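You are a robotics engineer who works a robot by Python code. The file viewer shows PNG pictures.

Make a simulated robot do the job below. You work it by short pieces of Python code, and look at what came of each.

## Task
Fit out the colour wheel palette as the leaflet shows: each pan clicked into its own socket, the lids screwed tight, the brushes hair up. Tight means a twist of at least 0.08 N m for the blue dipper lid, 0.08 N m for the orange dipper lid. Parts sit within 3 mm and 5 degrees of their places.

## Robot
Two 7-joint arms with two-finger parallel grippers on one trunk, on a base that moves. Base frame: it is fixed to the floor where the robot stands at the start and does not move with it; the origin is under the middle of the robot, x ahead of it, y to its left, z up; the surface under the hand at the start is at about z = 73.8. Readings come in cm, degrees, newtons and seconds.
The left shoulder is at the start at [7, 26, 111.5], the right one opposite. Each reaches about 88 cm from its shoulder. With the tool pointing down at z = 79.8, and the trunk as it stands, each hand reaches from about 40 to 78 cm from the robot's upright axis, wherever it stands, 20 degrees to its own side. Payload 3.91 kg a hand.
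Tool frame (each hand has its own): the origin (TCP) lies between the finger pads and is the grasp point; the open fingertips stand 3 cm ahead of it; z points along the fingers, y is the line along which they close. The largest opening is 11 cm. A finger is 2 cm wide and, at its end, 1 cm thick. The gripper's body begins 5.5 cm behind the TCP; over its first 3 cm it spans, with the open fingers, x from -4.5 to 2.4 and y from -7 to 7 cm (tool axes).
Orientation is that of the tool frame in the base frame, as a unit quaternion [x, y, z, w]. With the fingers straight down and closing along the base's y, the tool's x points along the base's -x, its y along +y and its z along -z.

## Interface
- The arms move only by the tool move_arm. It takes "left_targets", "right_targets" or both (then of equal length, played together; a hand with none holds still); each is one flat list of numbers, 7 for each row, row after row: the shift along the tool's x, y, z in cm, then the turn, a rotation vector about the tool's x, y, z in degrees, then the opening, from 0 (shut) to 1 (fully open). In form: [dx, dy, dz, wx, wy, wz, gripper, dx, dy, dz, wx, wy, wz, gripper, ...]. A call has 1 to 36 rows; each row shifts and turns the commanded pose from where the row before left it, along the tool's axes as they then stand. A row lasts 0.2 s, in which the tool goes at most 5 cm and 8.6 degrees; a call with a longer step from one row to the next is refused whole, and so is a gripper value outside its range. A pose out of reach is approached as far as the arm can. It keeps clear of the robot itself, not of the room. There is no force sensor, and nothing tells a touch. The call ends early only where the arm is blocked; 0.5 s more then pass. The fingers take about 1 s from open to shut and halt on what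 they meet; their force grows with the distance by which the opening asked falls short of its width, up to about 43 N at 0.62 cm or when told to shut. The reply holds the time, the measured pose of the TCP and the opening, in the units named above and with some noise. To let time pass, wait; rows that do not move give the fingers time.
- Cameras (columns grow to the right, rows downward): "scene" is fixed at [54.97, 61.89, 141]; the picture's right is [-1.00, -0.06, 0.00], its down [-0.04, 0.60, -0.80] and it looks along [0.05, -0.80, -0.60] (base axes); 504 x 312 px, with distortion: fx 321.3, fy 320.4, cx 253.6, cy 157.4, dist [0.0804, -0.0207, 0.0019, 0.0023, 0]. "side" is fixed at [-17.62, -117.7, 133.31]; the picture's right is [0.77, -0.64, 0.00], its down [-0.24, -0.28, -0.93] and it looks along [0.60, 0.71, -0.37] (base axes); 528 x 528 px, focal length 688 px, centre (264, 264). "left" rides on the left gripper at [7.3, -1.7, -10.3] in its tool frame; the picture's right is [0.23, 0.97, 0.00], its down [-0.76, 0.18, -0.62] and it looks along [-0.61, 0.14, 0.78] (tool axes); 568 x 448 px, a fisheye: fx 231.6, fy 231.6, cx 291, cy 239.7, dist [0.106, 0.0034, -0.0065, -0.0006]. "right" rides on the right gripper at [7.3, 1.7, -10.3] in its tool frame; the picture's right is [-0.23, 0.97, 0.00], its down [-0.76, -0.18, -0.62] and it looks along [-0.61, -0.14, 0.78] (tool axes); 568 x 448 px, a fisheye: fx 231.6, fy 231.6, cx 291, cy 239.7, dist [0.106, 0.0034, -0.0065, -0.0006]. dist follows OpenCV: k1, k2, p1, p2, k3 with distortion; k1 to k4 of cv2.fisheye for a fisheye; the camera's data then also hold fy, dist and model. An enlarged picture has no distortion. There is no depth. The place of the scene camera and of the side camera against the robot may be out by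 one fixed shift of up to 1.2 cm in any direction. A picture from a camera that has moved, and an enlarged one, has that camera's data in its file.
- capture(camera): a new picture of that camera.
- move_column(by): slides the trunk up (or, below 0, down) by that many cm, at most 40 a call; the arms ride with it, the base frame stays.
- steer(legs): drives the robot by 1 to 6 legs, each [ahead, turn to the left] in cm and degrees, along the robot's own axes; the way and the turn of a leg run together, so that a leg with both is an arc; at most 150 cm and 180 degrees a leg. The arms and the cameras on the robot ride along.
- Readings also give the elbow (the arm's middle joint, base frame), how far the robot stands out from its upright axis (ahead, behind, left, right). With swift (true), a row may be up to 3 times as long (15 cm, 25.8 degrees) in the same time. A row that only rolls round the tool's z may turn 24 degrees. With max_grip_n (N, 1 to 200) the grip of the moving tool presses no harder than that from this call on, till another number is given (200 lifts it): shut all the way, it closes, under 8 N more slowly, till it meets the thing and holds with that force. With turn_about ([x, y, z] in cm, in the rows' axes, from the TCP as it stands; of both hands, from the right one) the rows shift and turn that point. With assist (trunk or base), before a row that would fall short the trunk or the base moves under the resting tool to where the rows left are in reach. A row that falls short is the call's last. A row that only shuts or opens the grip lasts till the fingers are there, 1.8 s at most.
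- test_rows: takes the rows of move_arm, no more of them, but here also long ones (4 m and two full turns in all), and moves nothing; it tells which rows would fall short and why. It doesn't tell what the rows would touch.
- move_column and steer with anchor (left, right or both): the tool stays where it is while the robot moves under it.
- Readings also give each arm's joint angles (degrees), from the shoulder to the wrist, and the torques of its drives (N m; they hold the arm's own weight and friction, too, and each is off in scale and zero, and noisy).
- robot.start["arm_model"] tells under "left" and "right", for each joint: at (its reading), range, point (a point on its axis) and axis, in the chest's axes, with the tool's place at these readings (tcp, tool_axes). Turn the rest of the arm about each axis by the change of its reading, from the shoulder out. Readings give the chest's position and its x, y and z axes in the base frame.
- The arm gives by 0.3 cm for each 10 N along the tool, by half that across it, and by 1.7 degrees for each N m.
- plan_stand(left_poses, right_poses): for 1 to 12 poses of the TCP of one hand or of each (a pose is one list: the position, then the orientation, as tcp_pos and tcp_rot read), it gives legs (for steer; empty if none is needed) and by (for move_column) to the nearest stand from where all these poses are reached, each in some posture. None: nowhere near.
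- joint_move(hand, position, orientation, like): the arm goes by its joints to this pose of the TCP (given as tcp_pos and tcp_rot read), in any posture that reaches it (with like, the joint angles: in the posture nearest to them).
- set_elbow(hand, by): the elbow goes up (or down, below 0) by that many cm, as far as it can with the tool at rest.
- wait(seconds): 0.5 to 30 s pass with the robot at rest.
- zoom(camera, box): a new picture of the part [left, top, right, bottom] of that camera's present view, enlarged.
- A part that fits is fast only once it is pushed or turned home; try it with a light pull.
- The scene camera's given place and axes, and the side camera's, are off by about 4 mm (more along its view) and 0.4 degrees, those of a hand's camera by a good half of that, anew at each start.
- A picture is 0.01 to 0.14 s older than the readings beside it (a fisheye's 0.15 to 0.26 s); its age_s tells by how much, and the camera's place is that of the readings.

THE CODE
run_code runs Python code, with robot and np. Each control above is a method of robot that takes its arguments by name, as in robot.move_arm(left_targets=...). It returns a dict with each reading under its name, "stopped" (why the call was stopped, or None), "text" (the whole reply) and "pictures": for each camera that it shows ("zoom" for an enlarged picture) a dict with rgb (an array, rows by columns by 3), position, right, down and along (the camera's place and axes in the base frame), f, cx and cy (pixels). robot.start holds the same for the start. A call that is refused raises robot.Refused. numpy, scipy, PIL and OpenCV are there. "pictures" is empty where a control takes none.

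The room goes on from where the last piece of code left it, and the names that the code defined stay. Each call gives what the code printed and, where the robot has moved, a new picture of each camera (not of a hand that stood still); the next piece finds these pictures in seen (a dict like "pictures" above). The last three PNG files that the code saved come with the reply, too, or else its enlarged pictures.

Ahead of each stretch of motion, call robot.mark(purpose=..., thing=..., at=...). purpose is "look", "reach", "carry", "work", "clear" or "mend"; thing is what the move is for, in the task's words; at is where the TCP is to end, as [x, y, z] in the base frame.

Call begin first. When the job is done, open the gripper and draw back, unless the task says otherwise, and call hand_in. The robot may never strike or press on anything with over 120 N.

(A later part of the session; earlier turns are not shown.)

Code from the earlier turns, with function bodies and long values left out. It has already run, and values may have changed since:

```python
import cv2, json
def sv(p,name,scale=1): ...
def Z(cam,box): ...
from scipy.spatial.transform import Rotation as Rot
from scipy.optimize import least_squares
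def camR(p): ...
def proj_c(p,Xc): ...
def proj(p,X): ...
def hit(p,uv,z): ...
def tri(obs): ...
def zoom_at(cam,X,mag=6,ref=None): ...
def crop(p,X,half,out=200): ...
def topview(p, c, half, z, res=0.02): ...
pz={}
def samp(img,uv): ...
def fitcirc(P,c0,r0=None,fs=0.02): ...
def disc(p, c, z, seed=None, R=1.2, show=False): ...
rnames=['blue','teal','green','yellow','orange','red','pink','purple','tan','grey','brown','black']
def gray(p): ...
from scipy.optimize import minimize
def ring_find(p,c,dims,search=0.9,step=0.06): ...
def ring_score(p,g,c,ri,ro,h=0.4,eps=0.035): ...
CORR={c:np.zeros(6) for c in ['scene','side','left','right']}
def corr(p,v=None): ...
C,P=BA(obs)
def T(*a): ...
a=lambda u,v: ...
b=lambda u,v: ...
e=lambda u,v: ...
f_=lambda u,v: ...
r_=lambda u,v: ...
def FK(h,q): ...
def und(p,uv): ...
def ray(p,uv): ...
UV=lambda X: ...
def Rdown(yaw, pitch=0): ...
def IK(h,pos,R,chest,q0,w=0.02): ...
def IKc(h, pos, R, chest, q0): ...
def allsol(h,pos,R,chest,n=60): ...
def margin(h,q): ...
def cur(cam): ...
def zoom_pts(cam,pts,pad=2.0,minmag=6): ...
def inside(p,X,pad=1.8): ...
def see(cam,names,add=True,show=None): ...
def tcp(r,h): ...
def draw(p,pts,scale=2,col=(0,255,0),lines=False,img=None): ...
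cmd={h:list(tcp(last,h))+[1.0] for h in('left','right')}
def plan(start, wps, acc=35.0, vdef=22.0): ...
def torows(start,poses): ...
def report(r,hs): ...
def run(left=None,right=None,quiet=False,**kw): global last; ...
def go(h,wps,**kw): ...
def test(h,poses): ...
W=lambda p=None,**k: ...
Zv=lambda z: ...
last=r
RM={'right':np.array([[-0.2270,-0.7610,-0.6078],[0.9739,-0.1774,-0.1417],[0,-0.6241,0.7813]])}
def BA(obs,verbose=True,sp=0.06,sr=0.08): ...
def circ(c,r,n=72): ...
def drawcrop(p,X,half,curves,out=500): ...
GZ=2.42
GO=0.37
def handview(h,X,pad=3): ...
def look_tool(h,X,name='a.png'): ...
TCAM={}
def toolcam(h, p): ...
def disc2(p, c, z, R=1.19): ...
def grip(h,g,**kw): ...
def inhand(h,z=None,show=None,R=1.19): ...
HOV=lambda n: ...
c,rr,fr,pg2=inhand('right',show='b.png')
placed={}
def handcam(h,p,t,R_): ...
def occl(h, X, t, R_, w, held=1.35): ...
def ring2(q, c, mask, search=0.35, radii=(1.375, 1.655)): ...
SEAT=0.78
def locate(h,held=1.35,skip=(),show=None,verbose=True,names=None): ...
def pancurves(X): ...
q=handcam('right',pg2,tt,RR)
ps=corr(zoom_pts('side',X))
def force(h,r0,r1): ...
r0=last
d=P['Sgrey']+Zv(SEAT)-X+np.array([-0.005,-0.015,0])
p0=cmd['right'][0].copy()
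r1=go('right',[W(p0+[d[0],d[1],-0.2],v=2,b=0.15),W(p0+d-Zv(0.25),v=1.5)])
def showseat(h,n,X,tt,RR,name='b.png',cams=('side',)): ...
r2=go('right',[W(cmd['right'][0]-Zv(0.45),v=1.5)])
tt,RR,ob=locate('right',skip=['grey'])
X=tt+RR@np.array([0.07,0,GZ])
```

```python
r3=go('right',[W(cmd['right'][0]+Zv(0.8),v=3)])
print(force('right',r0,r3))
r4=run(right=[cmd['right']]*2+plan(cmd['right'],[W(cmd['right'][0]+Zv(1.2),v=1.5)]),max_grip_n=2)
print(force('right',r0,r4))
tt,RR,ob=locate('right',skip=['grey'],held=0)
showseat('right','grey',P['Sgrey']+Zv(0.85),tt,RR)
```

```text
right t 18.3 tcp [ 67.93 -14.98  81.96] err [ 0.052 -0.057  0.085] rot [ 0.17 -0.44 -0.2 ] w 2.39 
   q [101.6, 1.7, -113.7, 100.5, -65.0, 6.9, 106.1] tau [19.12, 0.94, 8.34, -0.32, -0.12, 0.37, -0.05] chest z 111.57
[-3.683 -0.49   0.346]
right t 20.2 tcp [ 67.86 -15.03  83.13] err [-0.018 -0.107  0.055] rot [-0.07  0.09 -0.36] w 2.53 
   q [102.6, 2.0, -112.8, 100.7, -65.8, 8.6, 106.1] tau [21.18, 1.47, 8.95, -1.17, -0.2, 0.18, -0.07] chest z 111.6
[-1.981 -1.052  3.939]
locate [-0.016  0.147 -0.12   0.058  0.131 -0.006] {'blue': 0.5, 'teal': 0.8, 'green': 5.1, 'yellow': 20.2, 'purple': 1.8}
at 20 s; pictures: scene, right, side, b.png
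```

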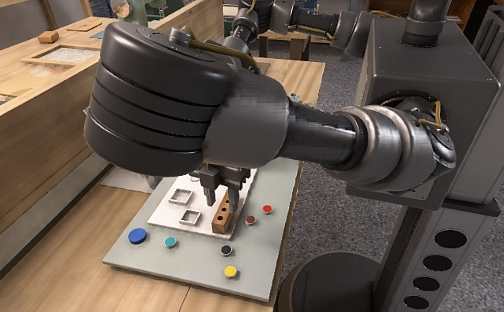

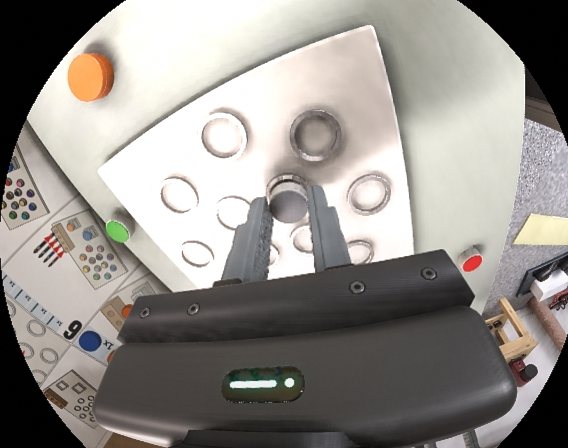

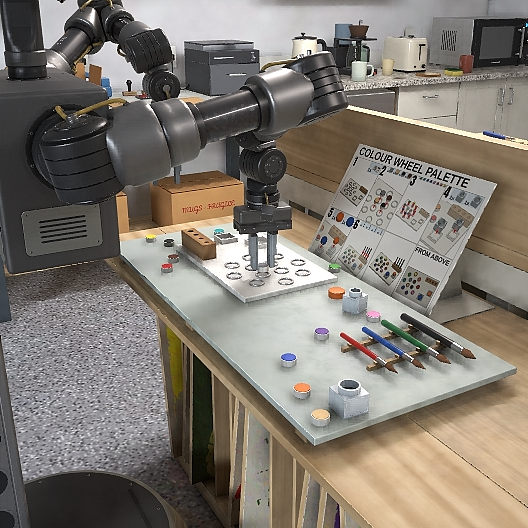

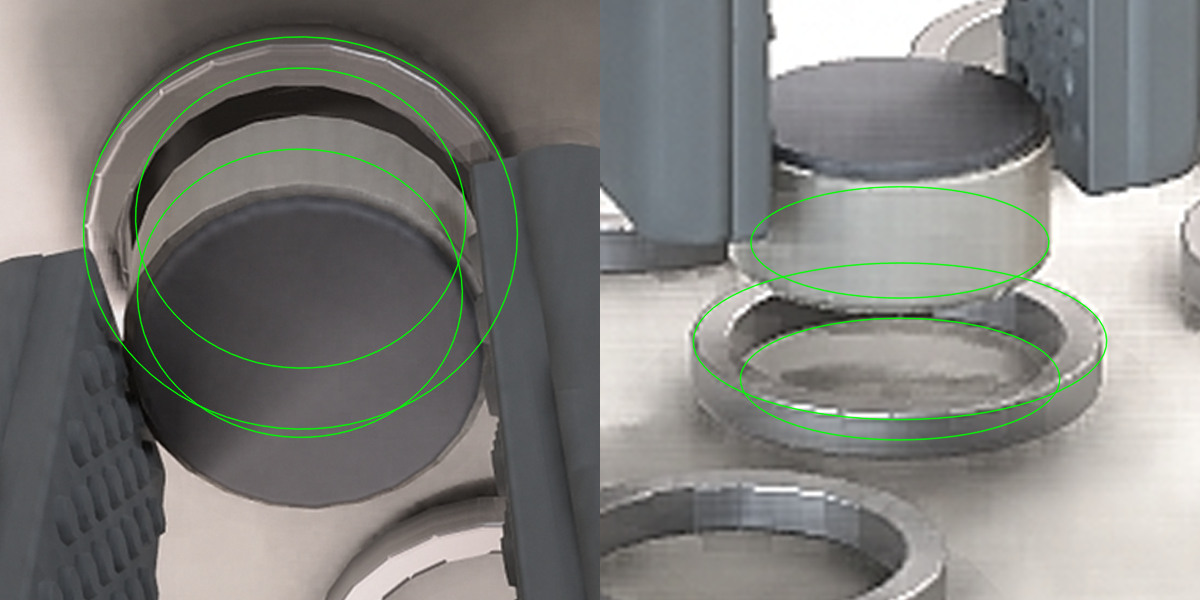

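```python
ims=[]
for n in ('green','teal'):
    p=corr(pz['side']) if n=='green' else corr(zoom_pts('side',P['S'+n]))
    X=P['S'+n]; ims.append(drawcrop(p,X,1.9,[circ(X,1.65),circ(X-Zv(0.4),1.65)],750))
sv(np.hstack(ims),'a.png')
X=tt+RR@np.array([0.07,0,GZ])
p=corr(zoom_pts('side',X)); a1=drawcrop(p,X-Zv(.8),1.9,[],750)
X2=P['Spurple']; q=handcam('right',zoom_pts('right',X2),tt,RR)
sv(np.hstack([a1,drawcrop(q,X2,1.9,[circ(X2,1.65),circ(X2-Zv(0.4),1.65),circ(X2-Zv(0.4),1.37)],750)]),'b.png')
sv(zoom_pts('right',X,pad=1.5),'c.png',2)
```

```text
at 20 s; pictures: a.png, b.png, c.png
```

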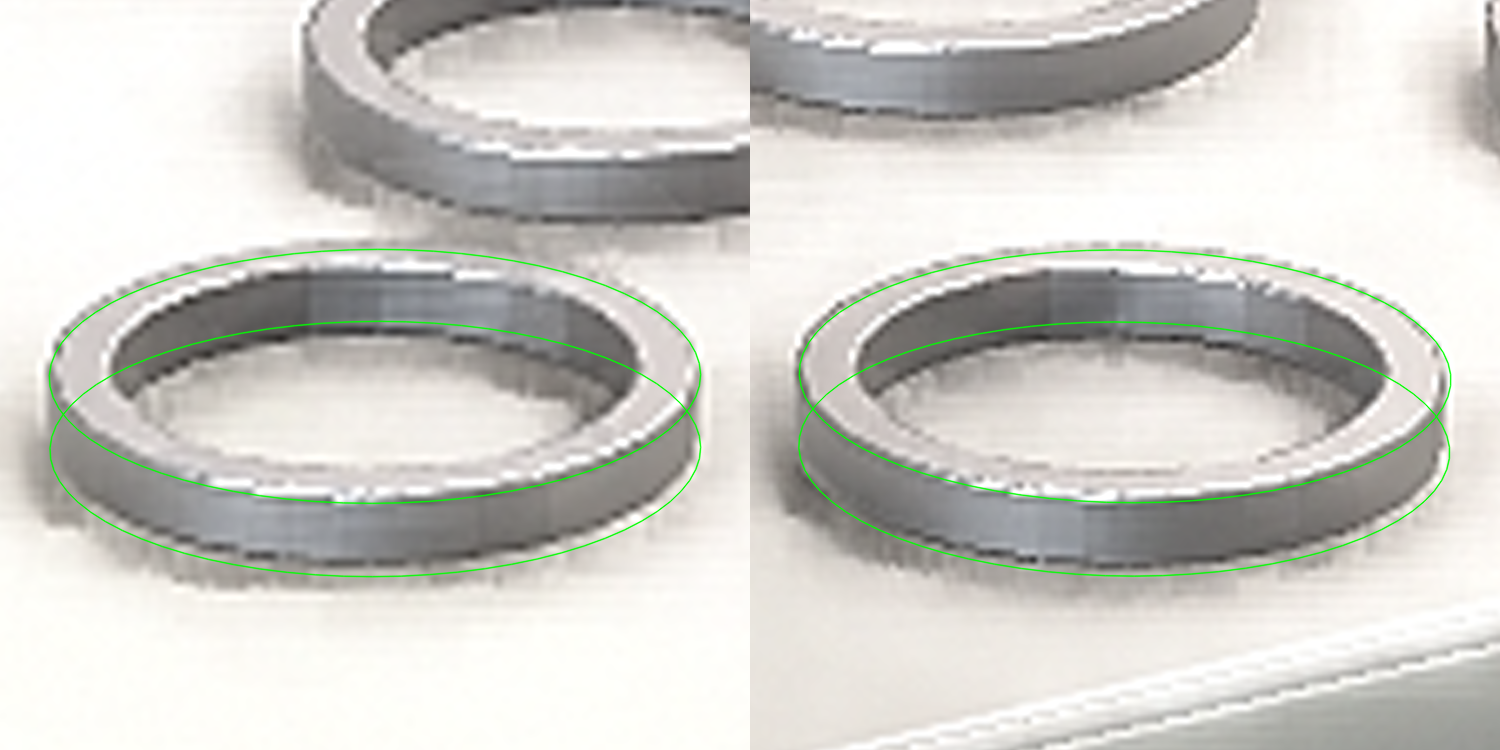

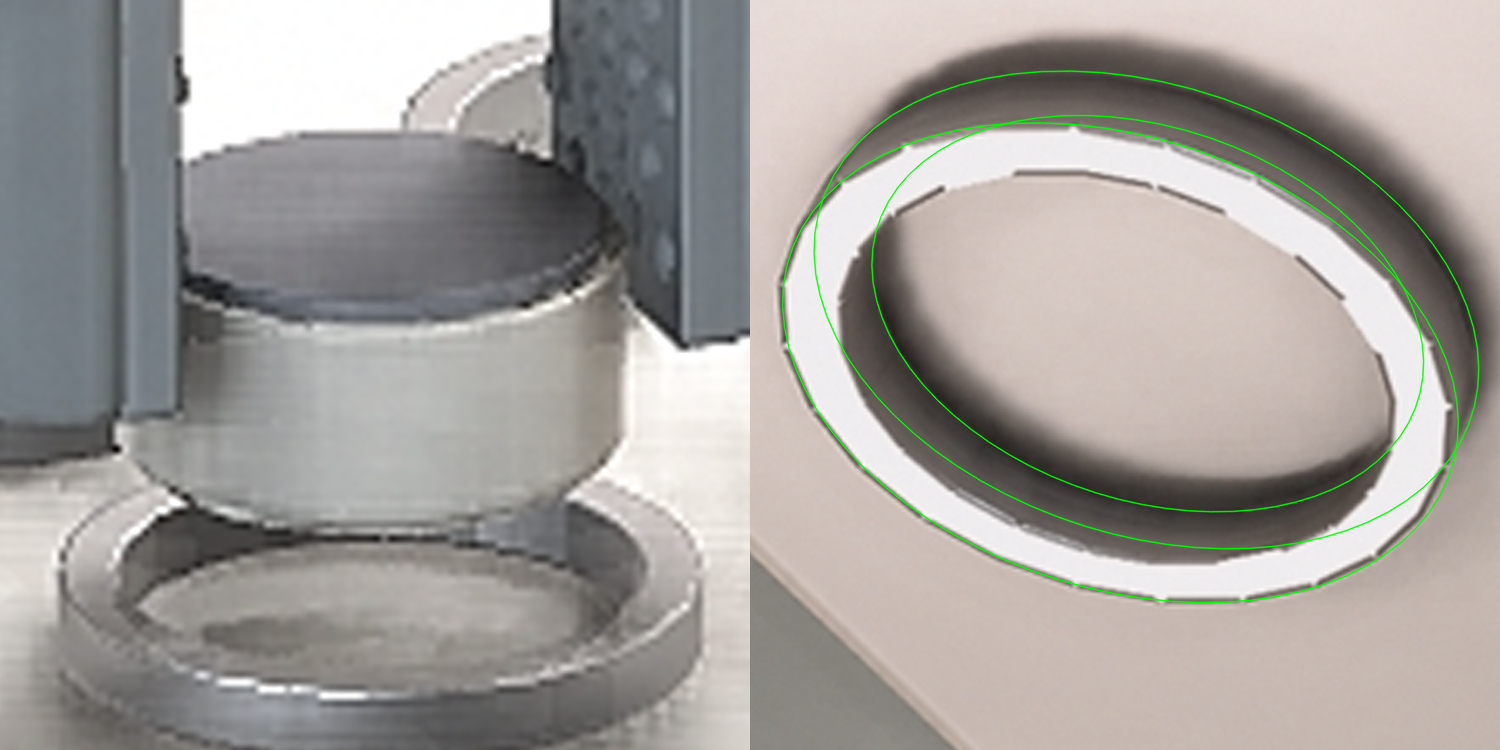

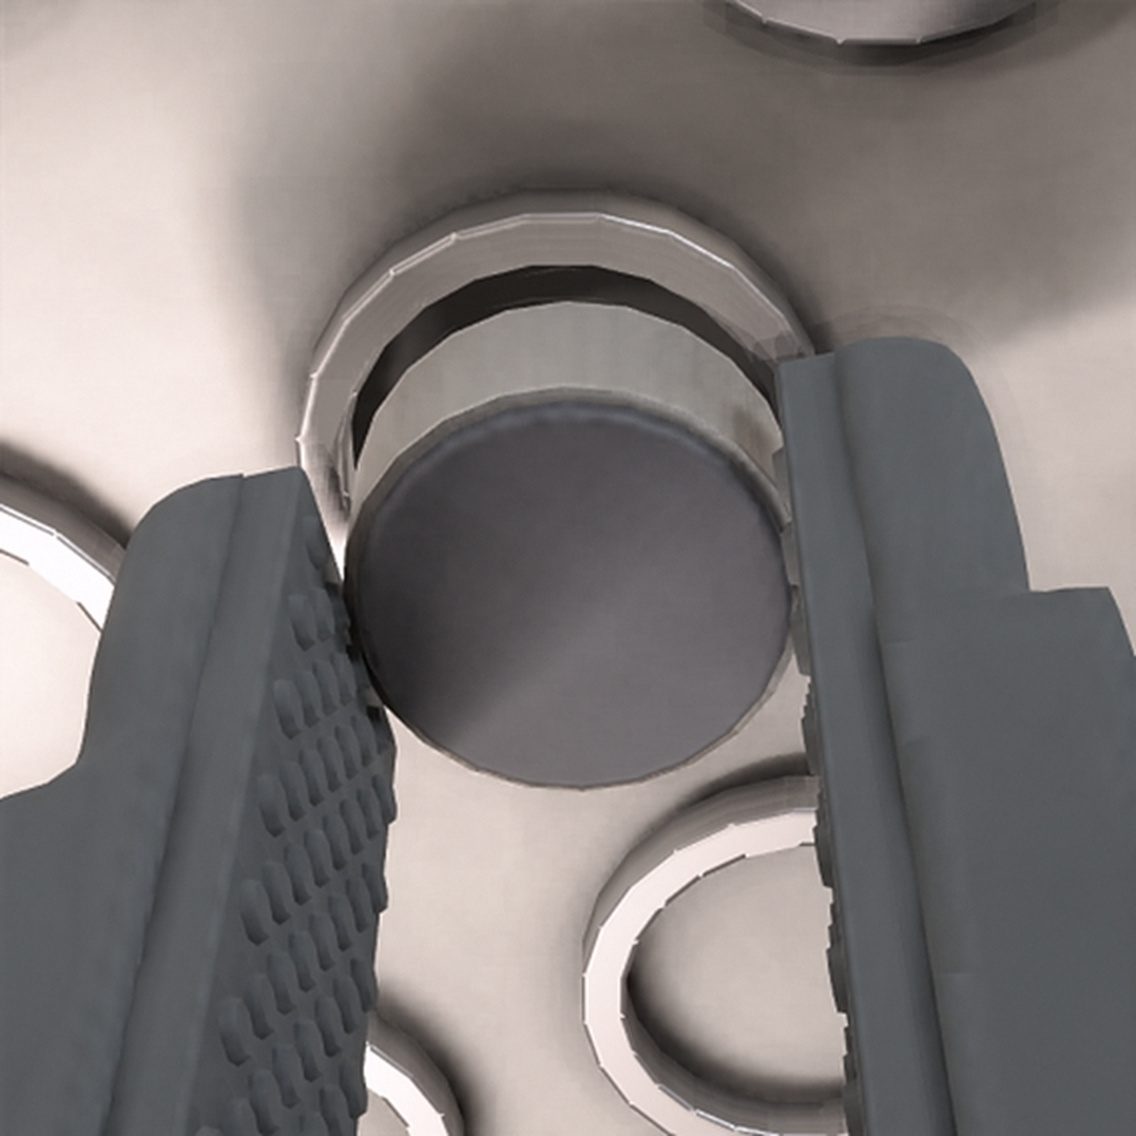

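```python
SEAT=0.86
tt,RR,ob=locate('right',skip=['grey'])
X=tt+RR@np.array([0.07,0,GZ]); d=P['Sgrey']+Zv(SEAT)-X; print(d)
robot.mark(purpose='work',thing='grey pan',at=(P['Sgrey']+Zv(SEAT+GZ)).tolist())
p0=cmd['right'][0].copy(); r0=last
r1=run(right=[cmd['right']]*2+plan(cmd['right'],[W(p0+[d[0],d[1],-0.3],v=2,b=0.15),W(p0+d-Zv(1.4),v=1.8)]),max_grip_n=200)
print(force('right',r0,r1))
tt,RR,ob=locate('right',skip=['grey'])
X=tt+RR@np.array([0.07,0,GZ]); print('pan',X,X-P['Sgrey'])
showseat('right','grey',P['Sgrey']+Zv(SEAT),tt,RR)
```

```text
locate [-0.016  0.147 -0.119  0.055  0.134  0.001] {'blue': 0.4, 'teal': 0.9, 'green': 5.0, 'yellow': 20.0, 'purple': 1.8}
[ 0.133  0.078 -1.102]
right t 22.5 tcp [ 68.03 -14.75  81.87] err [0.019 0.095 1.298] rot [-0.03 -0.16 -0.36] w 2.44 
   q [102.1, 1.2, -114.6, 99.9, -64.1, 7.8, 106.0] tau [8.83, -1.08, 3.7, 0.56, 0.81, 0.36, -0.09] chest z 111.43
[ -0.408   3.786 -29.372]
locate [-0.094 -0.07  -0.02   0.009 -0.077  0.233] {'blue': 0.1, 'teal': 0.8, 'green': 1.5, 'yellow': 0.4, 'purple': 0.5}
pan [ 67.922 -14.887  79.429] [-0.021 -0.016  0.8  ]
at 23 s; pictures: scene, right, side, b.png
```

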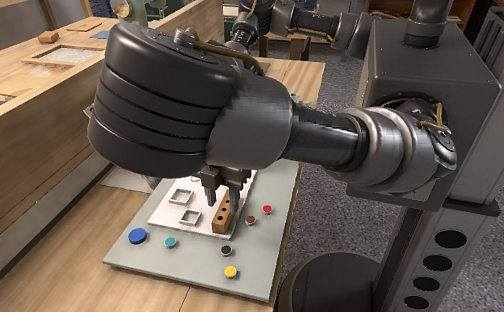

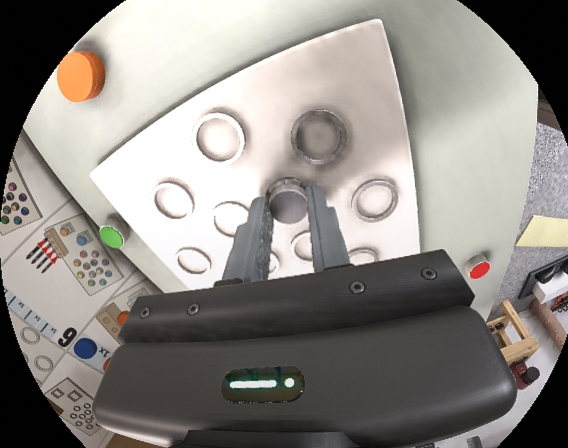

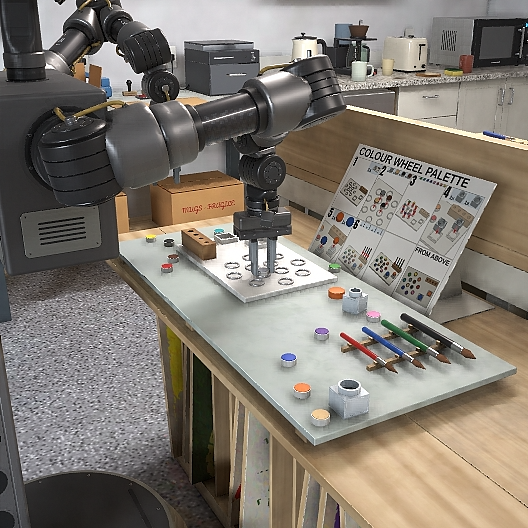

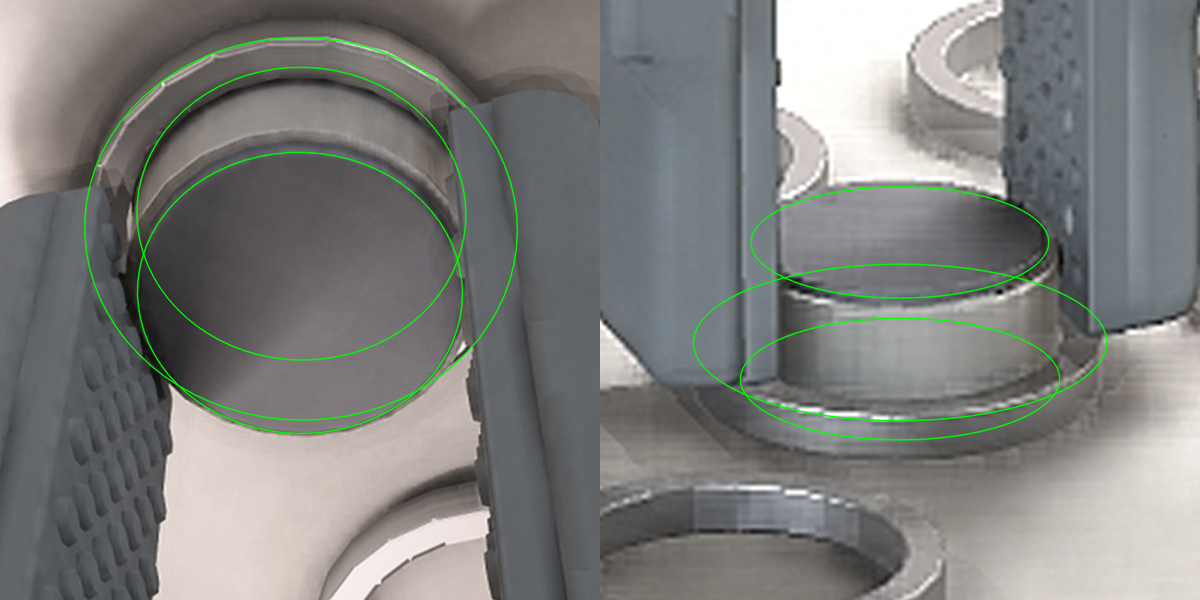

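```python
r3=go('right',[W(cmd['right'][0]+Zv(1.22),v=3)])
print(force('right',r0,r3))
r3b=run(right=[cmd['right']]*5,max_grip_n=1)
r4=go('right',[W(cmd['right'][0]+Zv(0.45),v=1)])
print(force('right',r0,r4))
tt,RR,ob=locate('right',skip=['grey'])
showseat('right','grey',P['Sgrey']+Zv(SEAT),tt,RR)
```

```text
right t 23.4 tcp [ 68.04 -14.76  81.87] err [0.029 0.085 0.078] rot [-0.09 -0.07 -0.36] w 2.41 
   q [102.2, 1.4, -114.4, 100.2, -64.3, 7.9, 106.1] tau [20.14, 1.84, 9.03, -0.99, 0.05, 0.19, -0.03] chest z 111.39
[-0.055  0.298 -1.776]
right t 24.6 tcp [ 68.04 -14.76  81.87] err [0.029 0.085 0.078] rot [0.   0.   0.21] w 2.53 
   q [102.2, 1.3, -114.4, 100.2, -64.3, 7.9, 105.6] tau [21.36, 0.76, 8.71, -1.82, -0.13, 0.13, -0.08] chest z 111.42
right t 26.1 tcp [ 68.09 -14.91  82.28] err [ 0.079 -0.065  0.038] rot [0.   0.   0.21] w 2.53 
   q [102.6, 1.4, -114.1, 100.3, -64.6, 8.3, 105.7] tau [20.33, 0.98, 8.66, -1.77, -0.1, 0.16, -0.06] chest z 111.43
[ 1.596  1.085 -3.098]
locate [-0.047  0.119 -0.022  0.051 -0.046  0.081] {'blue': 0.5, 'teal': 0.6, 'green': 3.9, 'yellow': 1.0, 'purple': 0.8}
at 26 s; pictures: scene, right, side, b.png
```

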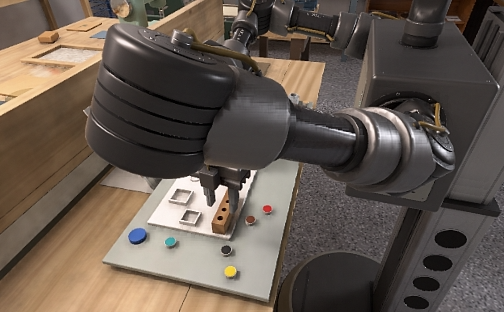

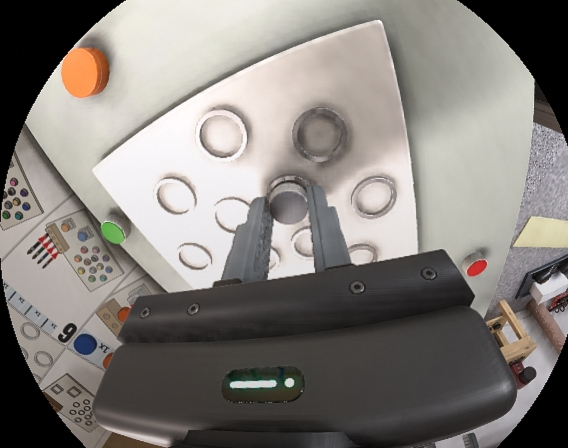

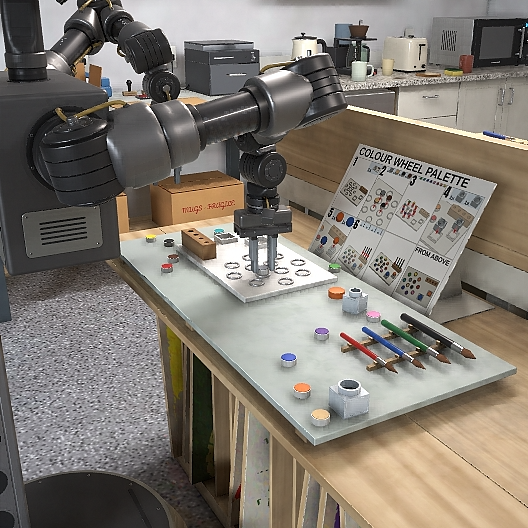

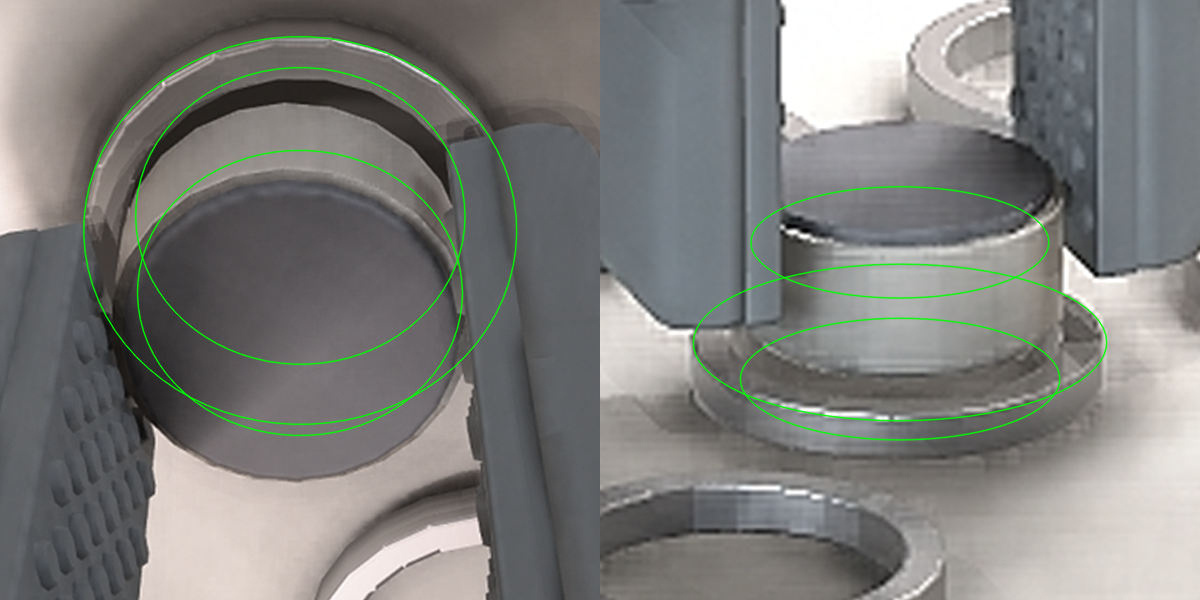

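```python
zin=GZ-0.09
X=tt+RR@np.array([0.07,0,zin]); d=P['Sgrey']+Zv(SEAT)-X; print(d)
robot.mark(purpose='work',thing='grey pan',at=(P['Sgrey']+Zv(SEAT+GZ)).tolist())
p0=cmd['right'][0].copy()
r1=run(right=[cmd['right']]*2+plan(cmd['right'],[W(p0+[d[0],d[1],1.2],v=4)]),max_grip_n=200)
r0=r1
tt,RR,ob=locate('right',skip=['grey'])
X=tt+RR@np.array([0.07,0,zin]); d=P['Sgrey']+Zv(SEAT)-X; print(d)
showseat('right','grey',X,tt,RR)
```

```text
[-0.079 -0.016 -0.439]
right t 27.5 tcp [ 67.98 -14.84  83.48] err [0.048 0.021 0.038] rot [0.   0.   0.21] w 2.46 
   q [103.8, 1.7, -113.2, 101.0, -65.3, 9.3, 106.2] tau [20.64, 1.63, 8.92, -1.93, -0.14, 0.19, -0.08] chest z 111.42
locate [-0.039  0.098 -0.217  0.08   0.08  -0.045] {'blue': 0.2, 'teal': 1.6, 'green': 2.9, 'yellow': 22.7, 'purple': 1.4}
[ 0.029 -0.066 -1.443]
at 27 s; pictures: scene, right, side, b.png
```

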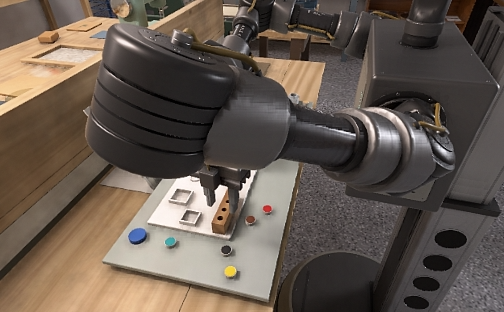

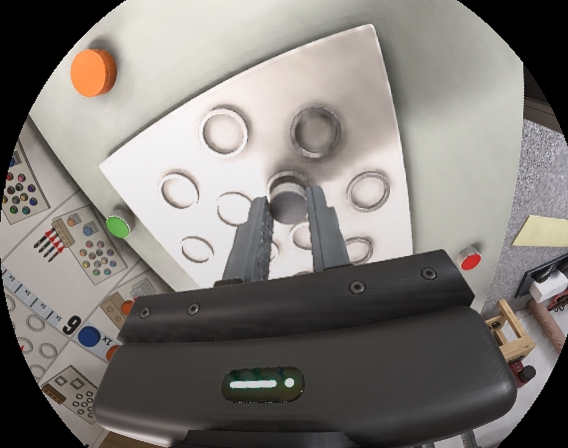

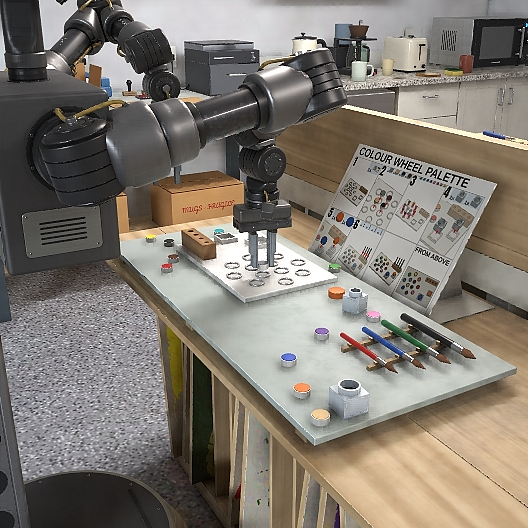

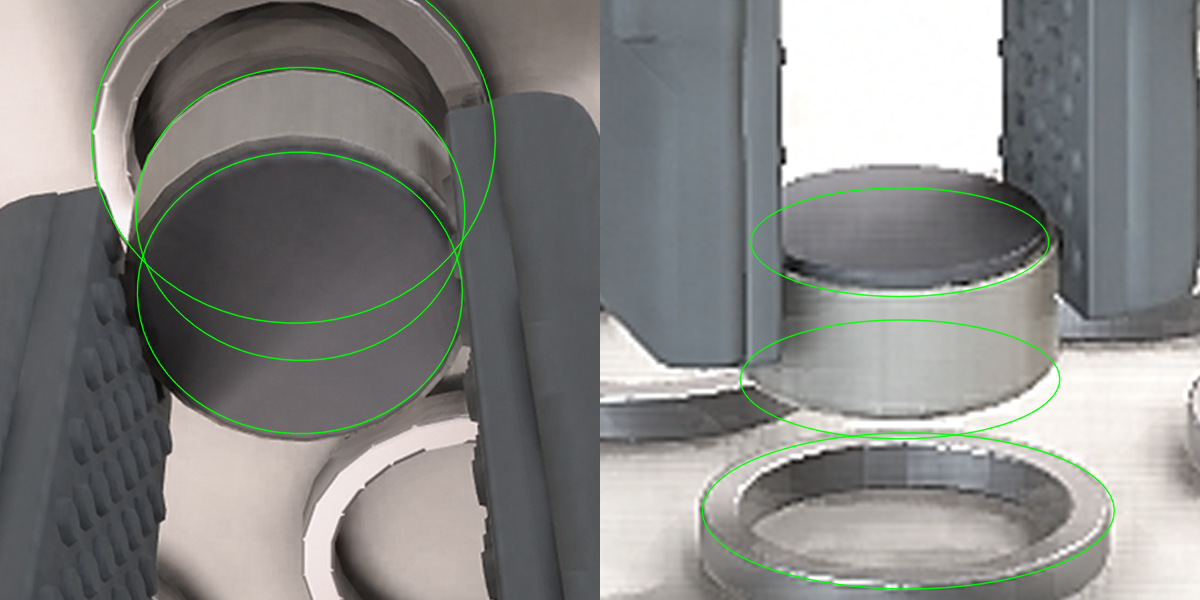

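```python
def locate(h,held=1.35,skip=(),show=None,verbose=True,names=None):
    t,R_=tcp(last,h); w=last[h+'_grip_width']; ims=[]
    mask=lambda X:occl(h,X,t,R_,w,held)
    pics=[]
    for n in (names or rnames):
        if n in skip or (n in placed and n=='grey'): continue
        X=P['S'+n] if n not in placed else placed[n]
        if np.mean(mask(circ(X,1.5,24)))>(0.45 if n not in placed else 0.2): continue
        p=zoom_pts(h,X,pad=2.2)
        if inside(handcam(h,p,t,R_),X,1.3): pics.append((n,X,p))
    v=np.zeros(6)
    pose=lambda v:(t+v[:3],Rot.from_rotvec(np.radians(v[3:])).as_matrix()@R_)
    for srch in (0.3,0.05):
        ob=[]
        for n,X,p in pics:
            q=handcam(h,p,*pose(v))
            if n in placed:
                c,rr,med,fr,col=disc(q,X,X[2],seed=1); s=rr
                if fr<0.65 or abs(rr-1.195)>0.05: continue
            else:
                c,s,fr=ring2(q,X,mask,search=srch)
                if c is None: continue
            ob.append((n,X,p,proj(q,c)[0],s,fr))
        def f(v):
            o=[(hit(handcam(h,p,*pose(v)),uv,X[2])[0]-X)[:2]/(0.015 if n not in placed else 0.03) for n,X,p,uv,s,fr in ob]
            return np.r_[np.ravel(o),v[:3]/np.array([0.15,0.15,0.05]),v[3:]/0.1]
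        s=least_squares(f,v,loss='soft_l1',f_scale=1.5); s=least_squares(f,s.x,loss='cauchy',f_scale=1.5); v=s.x
    res={o[0]:round(float(np.linalg.norm(s.fun[2*i:2*i+2])),1) for i,o in enumerate(ob)}
    if verbose: print('locate',v,res)
    return pose(v)+(res,)
tt,RR,ob=locate('right',skip=['grey'])
X=tt+RR@np.array([0.05,0,zin]); d=P['Sgrey']+Zv(SEAT)-X; print(d)
p0=cmd['right'][0].copy()
r1=go('right',[W(p0+[d[0],d[1],-0.6],v=3,b=0.3),W(p0+d-Zv(1.0),v=1.8)]); print(force('right',r0,r1))
ez=0.04; zseat=last['right_tcp_pos'][2]
r2=go('right',[W([cmd['right'][0][0],cmd['right'][0][1],zseat-ez+0.12],v=2)]); print(force('right',r0,r2))
tt,RR,ob=locate('right',skip=['grey'])
showseat('right','grey',P['Sgrey']+Zv(SEAT),tt,RR)
```

```text
locate [-0.081  0.071 -0.229  0.042 -0.013  0.036] {'blue': 0.3, 'teal': 0.8, 'green': 1.1, 'yellow': 0.3, 'purple': 0.5}
[ 0.06  -0.057 -1.432]
right t 29.0 tcp [ 67.95 -14.91  81.73] err [-0.043  0.008  0.719] rot [-0.19 -0.13  0.21] w 2.46 
   q [101.8, 1.3, -114.1, 99.8, -64.8, 7.6, 105.3] tau [12.67, -0.43, 4.85, -1.13, 0.48, 0.0, -0.12] chest z 111.46
[  0.895   2.548 -20.494]
right t 29.9 tcp [ 67.96 -14.91  81.73] err [-0.033  0.008 -0.08 ] rot [-0.07  0.09  0.21] w 2.46 
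   q [101.8, 1.5, -113.9, 100.1, -64.9, 7.7, 105.4] tau [20.1, 1.82, 8.21, -2.08, -0.47, 0.04, -0.13] chest z 111.3
[ 0.554 -0.779 -1.885]
locate [-0.003  0.111  0.051 -0.002 -0.088  0.066] {'blue': 0.8, 'teal': 0.3, 'green': 4.6, 'yellow': 0.6, 'purple': 0.3}
at 30 s; pictures: scene, right, side, b.png
```

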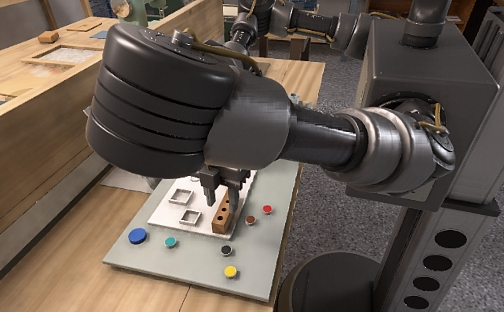

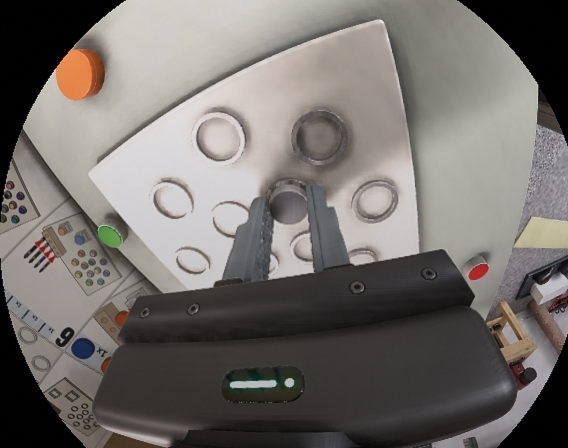

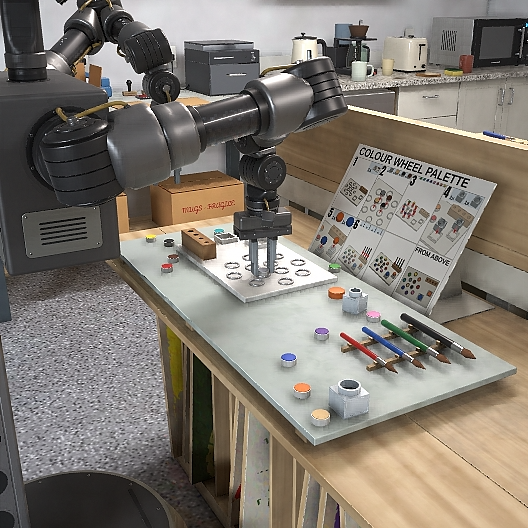

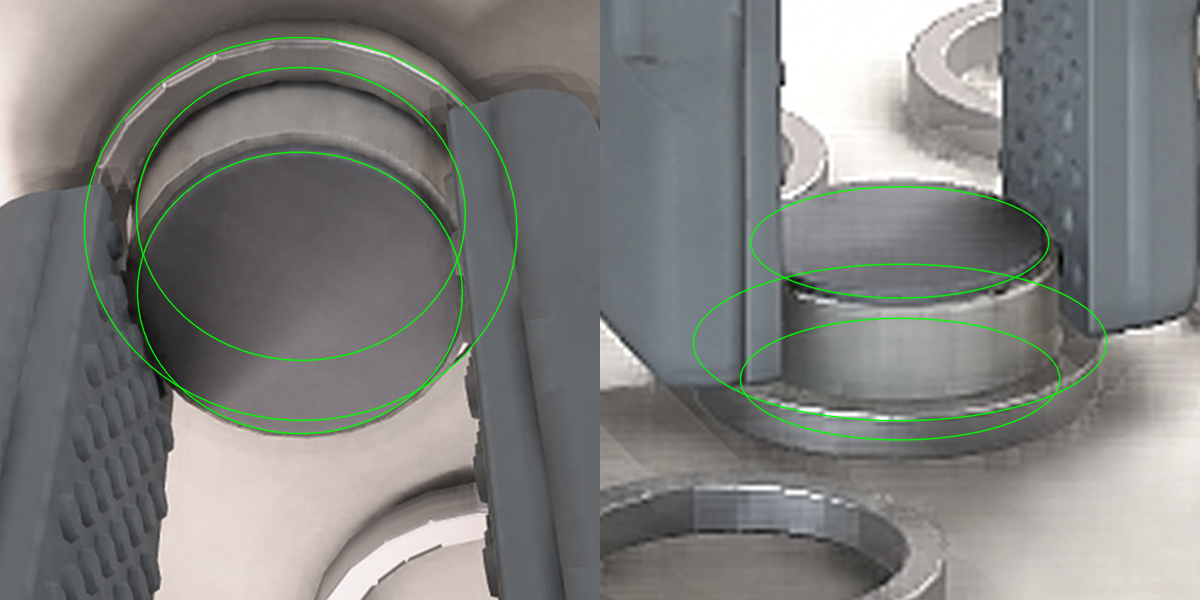

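```python
r3=go('right',[W(cmd['right'][0]+Zv(0.17),v=1)]); print(force('right',r0,r3),force('right',r2,r3))
tt,RR,ob=locate('right',skip=['grey']); print(tt)
showseat('right','grey',P['Sgrey']+Zv(SEAT),tt,RR)
```

```text
right t 30.4 tcp [ 67.96 -14.91  81.73] err [-0.033  0.008 -0.25 ] rot [-0.07  0.09  0.21] w 2.46 
   q [101.8, 1.5, -113.9, 100.1, -64.9, 7.6, 105.4] tau [21.91, 1.79, 9.27, -1.05, -0.39, 0.17, -0.03] chest z 111.32
[-2.371 -1.152  4.34 ] [-2.925 -0.373  6.224]
locate [-0.005  0.112  0.05   0.015 -0.126  0.058] {'blue': 0.3, 'teal': 0.1, 'green': 4.4, 'yellow': 0.5, 'purple': 0.6}
[ 67.955 -14.798  81.78 ]
at 30 s; pictures: scene, side, b.png
```

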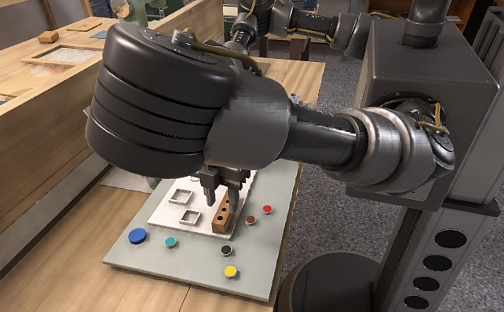

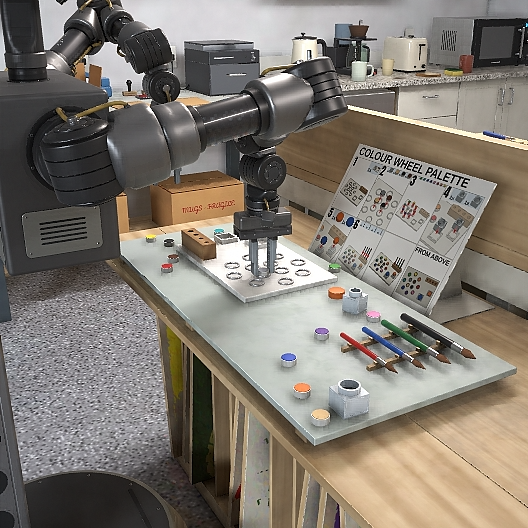

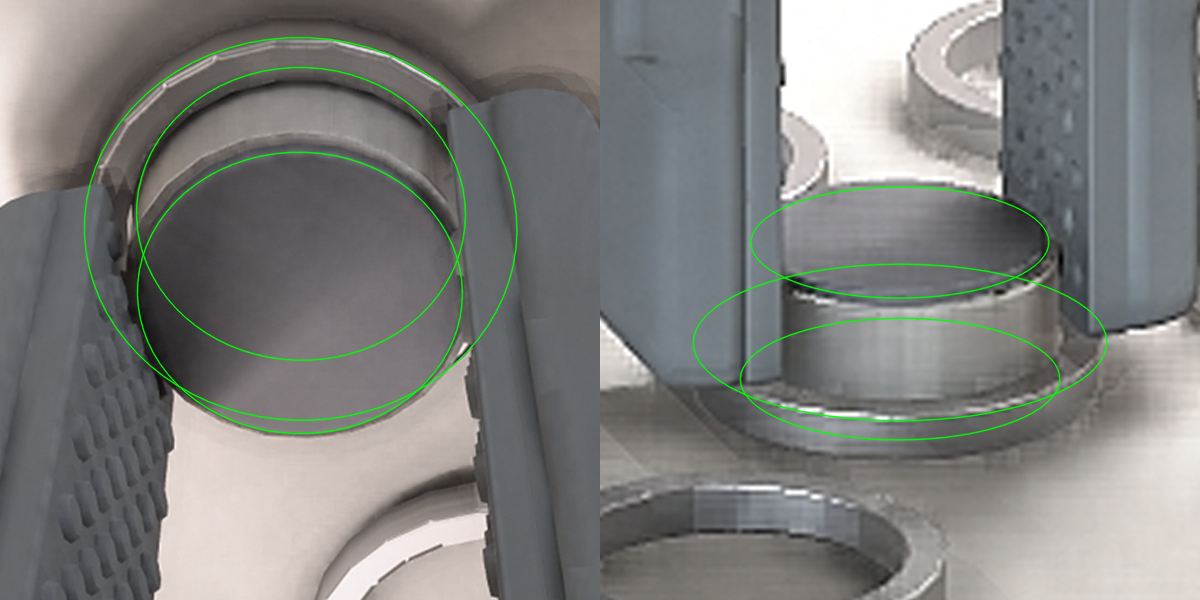

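```python
r4=run(right=[cmd['right']]*3); print(force('right',r0,r4),force('right',r2,r4))
tt,RR,ob=locate('right',skip=['grey']); print(tt)
```

```text
right t 31.1 tcp [ 67.96 -14.91  81.73] err [-0.033  0.008 -0.25 ] rot [-0.07  0.09  0.21] w 2.46 
   q [101.8, 1.5, -113.9, 100.1, -64.9, 7.6, 105.5] tau [22.51, 1.67, 9.0, -2.25, -0.2, 0.02, -0.07] chest z 111.32
[ 0.611 -0.665  3.269] [0.056 0.114 5.153]
locate [ 0.01   0.115  0.046  0.02  -0.073  0.056] {'blue': 0.2, 'teal': 0.6, 'green': 4.8, 'yellow': 0.2, 'purple': 0.7}
[ 67.97  -14.795  81.776]
at 31 s; pictures: scene, side, 425_zoom.png, 427_zoom.png, 429_zoom.png
```

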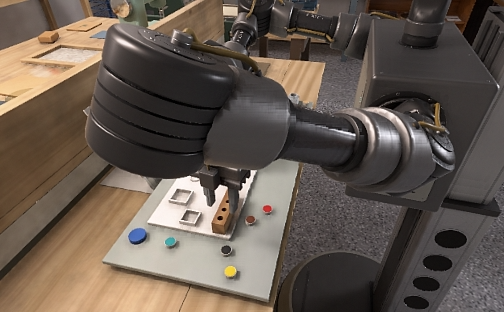

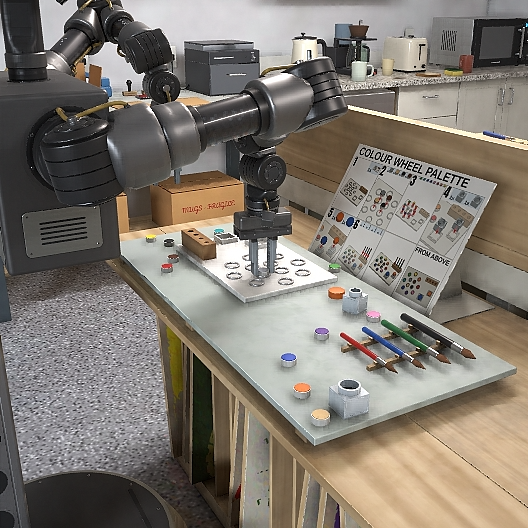

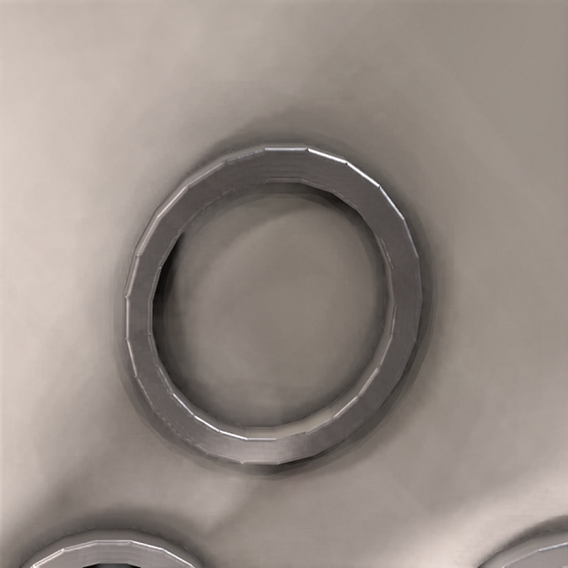

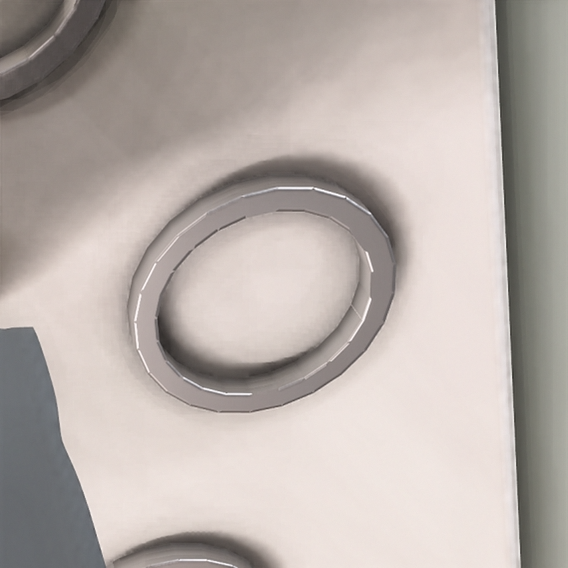

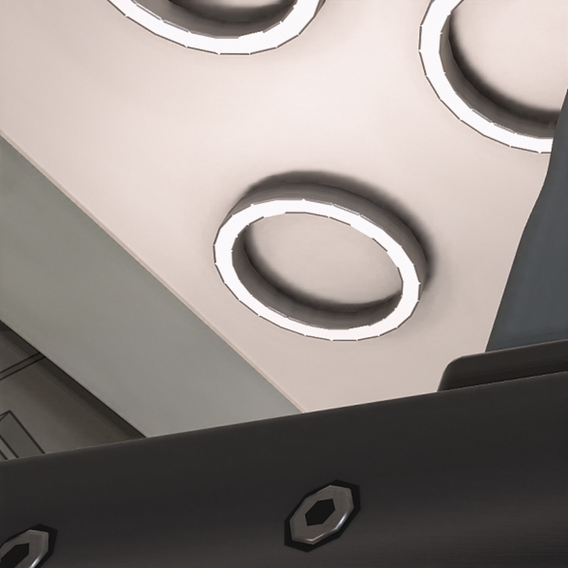

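```python
robot.mark(purpose='clear',thing='grey pan',at=(cmd['right'][0]+Zv(5)).tolist())
grip('right',0.33)
placed['grey']=P['Sgrey']+Zv(0.88)
TRAV=87.5
def toward(h,p,R_,g=GO,zt=TRAV,stop=0.0,vend=7,via=()):
    p0=cmd[h][0]; p=np.array(p,float)
    return plan(cmd[h],[W([p0[0],p0[1],max(zt,p0[2]+0.01)],b=3.0,v=14)]+list(via)+[W([p[0],p[1],zt],R=R_,g=g,b=3.2),W(p+Zv(stop),v=vend)])
pth=toward('right',P['tan']+Zv(GZ),Rdown(10))
print(len(pth),test('right',pth))
sv(zoom_pts('side',P['Sgrey'],pad=4),'a.png')
```

```text
right t 31.9 tcp [ 68.13 -15.03  81.87] err [ 0.137 -0.112 -0.11 ] rot [-0.07  0.09  0.21] w 3.6 
   q [101.9, 1.6, -113.8, 100.2, -65.0, 7.7, 105.3] tau [20.26, 1.31, 9.02, -1.52, -0.13, 0.11, -0.02] chest z 111.33
19 right hand would fall short: row 14, 15 (row 14: joint 3, 5 at its end (1 is at the shoulder); short by 1.3 cm and 2.0 degrees; another posture of the arm reaches the last pose; with assist the robot looks for a place from which the rows are in reach)
at 32 s; pictures: scene, right, side, a.png
```

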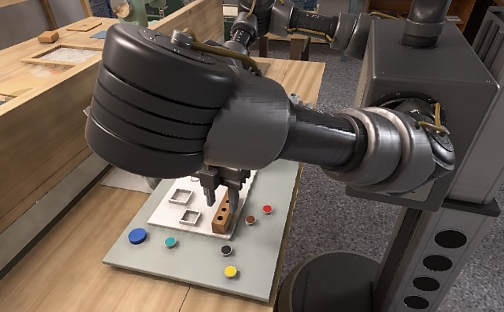

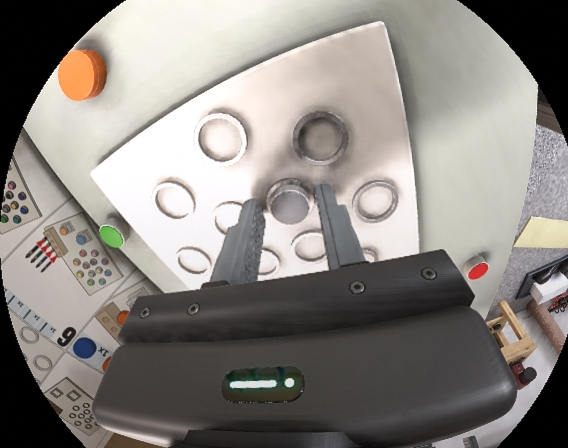

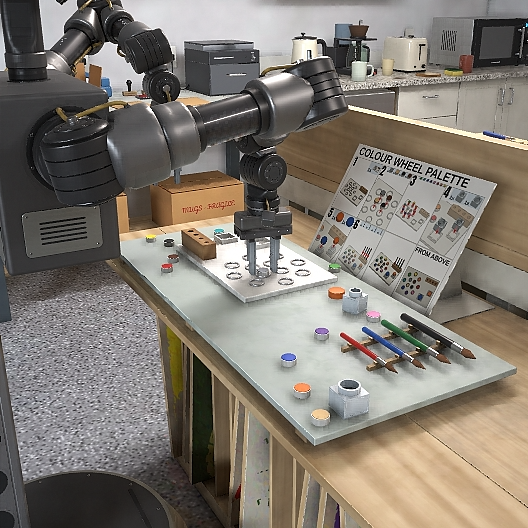

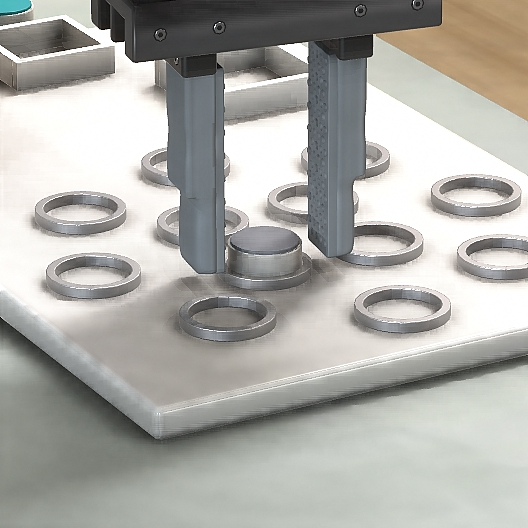

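```python
tt,RR,ob=locate('right',held=0,skip=['grey']); print(tt)
for via,yaw,zt in [((),10,86.5),((),30,87.5),((),-10,87.5),([W([58,-52,87.5],R=Rdown(40),b=8)],10,87.5),([W([52,-62,87.5],R=Rdown(30),b=8)],10,87.5)]:
    pth=toward('right',P['tan']+Zv(GZ),Rdown(yaw),via=via,zt=zt); print(yaw,zt,len(via),len(pth),test('right',pth))
for zz in (2.4,6,9):
  for zc in (111.4,117):
    q,e_,el=IKc('right',P['tan']+Zv(zz),Rdown(10),(np.array([22.5,-2.3,zc]),-12.15),np.array([105,80,-125,130,-66,0,110.])); print(zz,zc,q.round(0),round(e_,2),el.round(0))
sv(np.zeros((8,8,3)),'a.png')
```

```text
locate [-0.125  0.121  0.022  0.007 -0.05   0.021] {'blue': 1.1, 'teal': 3.1, 'green': 3.9, 'yellow': 0.3, 'purple': 2.5}
[ 68.005 -14.909  81.892]
10 86.5 0 18 right hand would fall short: row 14 (row 14: joint 3, 5 at its end (1 is at the shoulder); short by 1.6 cm and 2.0 degrees; another posture of the arm reaches the last pose; with assist the robot looks for a place from which the rows are in reach)
30 87.5 0 19 right hand would fall short: row 14, 15 (row 14: joint 3, 5 at its end (1 is at the shoulder); short by 1.2 cm and 1.0 degrees; another posture of the arm reaches the last pose; with assist the robot looks for a place from which the rows are in reach)
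-10 87.5 0 19 right hand would fall short: row 14, 15 (row 14: joint 3, 5 at its end (1 is at the shoulder); short by 1.3 cm and 2.0 degrees; another posture of the arm reaches the last pose; with assist the robot looks for a place from which the rows are in reach)
10 87.5 1 20 right hand would fall short: row 15, 16 (row 15: joint 3, 5 at its end (1 is at the shoulder); short by 0.9 cm and 1.0 degrees; another posture of the arm reaches the last pose; with assist the robot looks for a place from which the rows are in reach)
10 87.5 1 21 right hand would fall short: row 16, 17 (row 16: joint 3, 5 at its end (1 is at the shoulder); short by 1.8 cm and 3.0 degrees; another posture of the arm reaches the last pose; with assist the robot looks for a place from which the rows are in reach)
2.4 111.4 [ 69.  89. -78. 126. -83.  -6. 104.] 0.0 [ 11. -64.  -1.]
2.4 117 [ 63.  87. -84. 121. -72. -12. 100.] 0.0 [ 12. -64.  -2.]
6 111.4 [ 139.   84. -146.  127.  -83.   -1.  108.] 1.35 [ 12. -63.   2.]
6 117 [ 68.  88. -81. 124. -79.  -8. 103.] 0.0 [ 11. -64.  -1.]
9 111.4 [-10. 118. -15. 130. -53.   6. 109.] 0.0 [ 13. -60.  16.]
9 117 [ 131.   89. -139.  127.  -83.   -4.  105.] 0.01 [ 11. -64.   0.]
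at 32 s; pictures: scene, side, a.png
```

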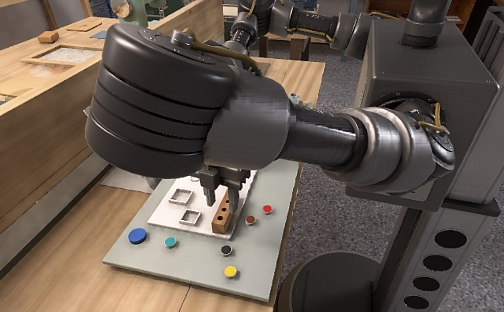

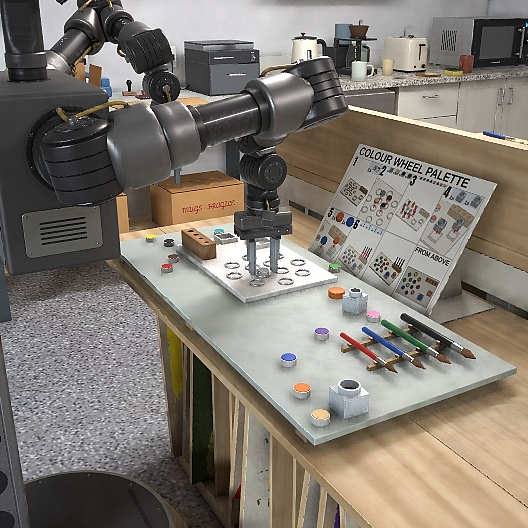

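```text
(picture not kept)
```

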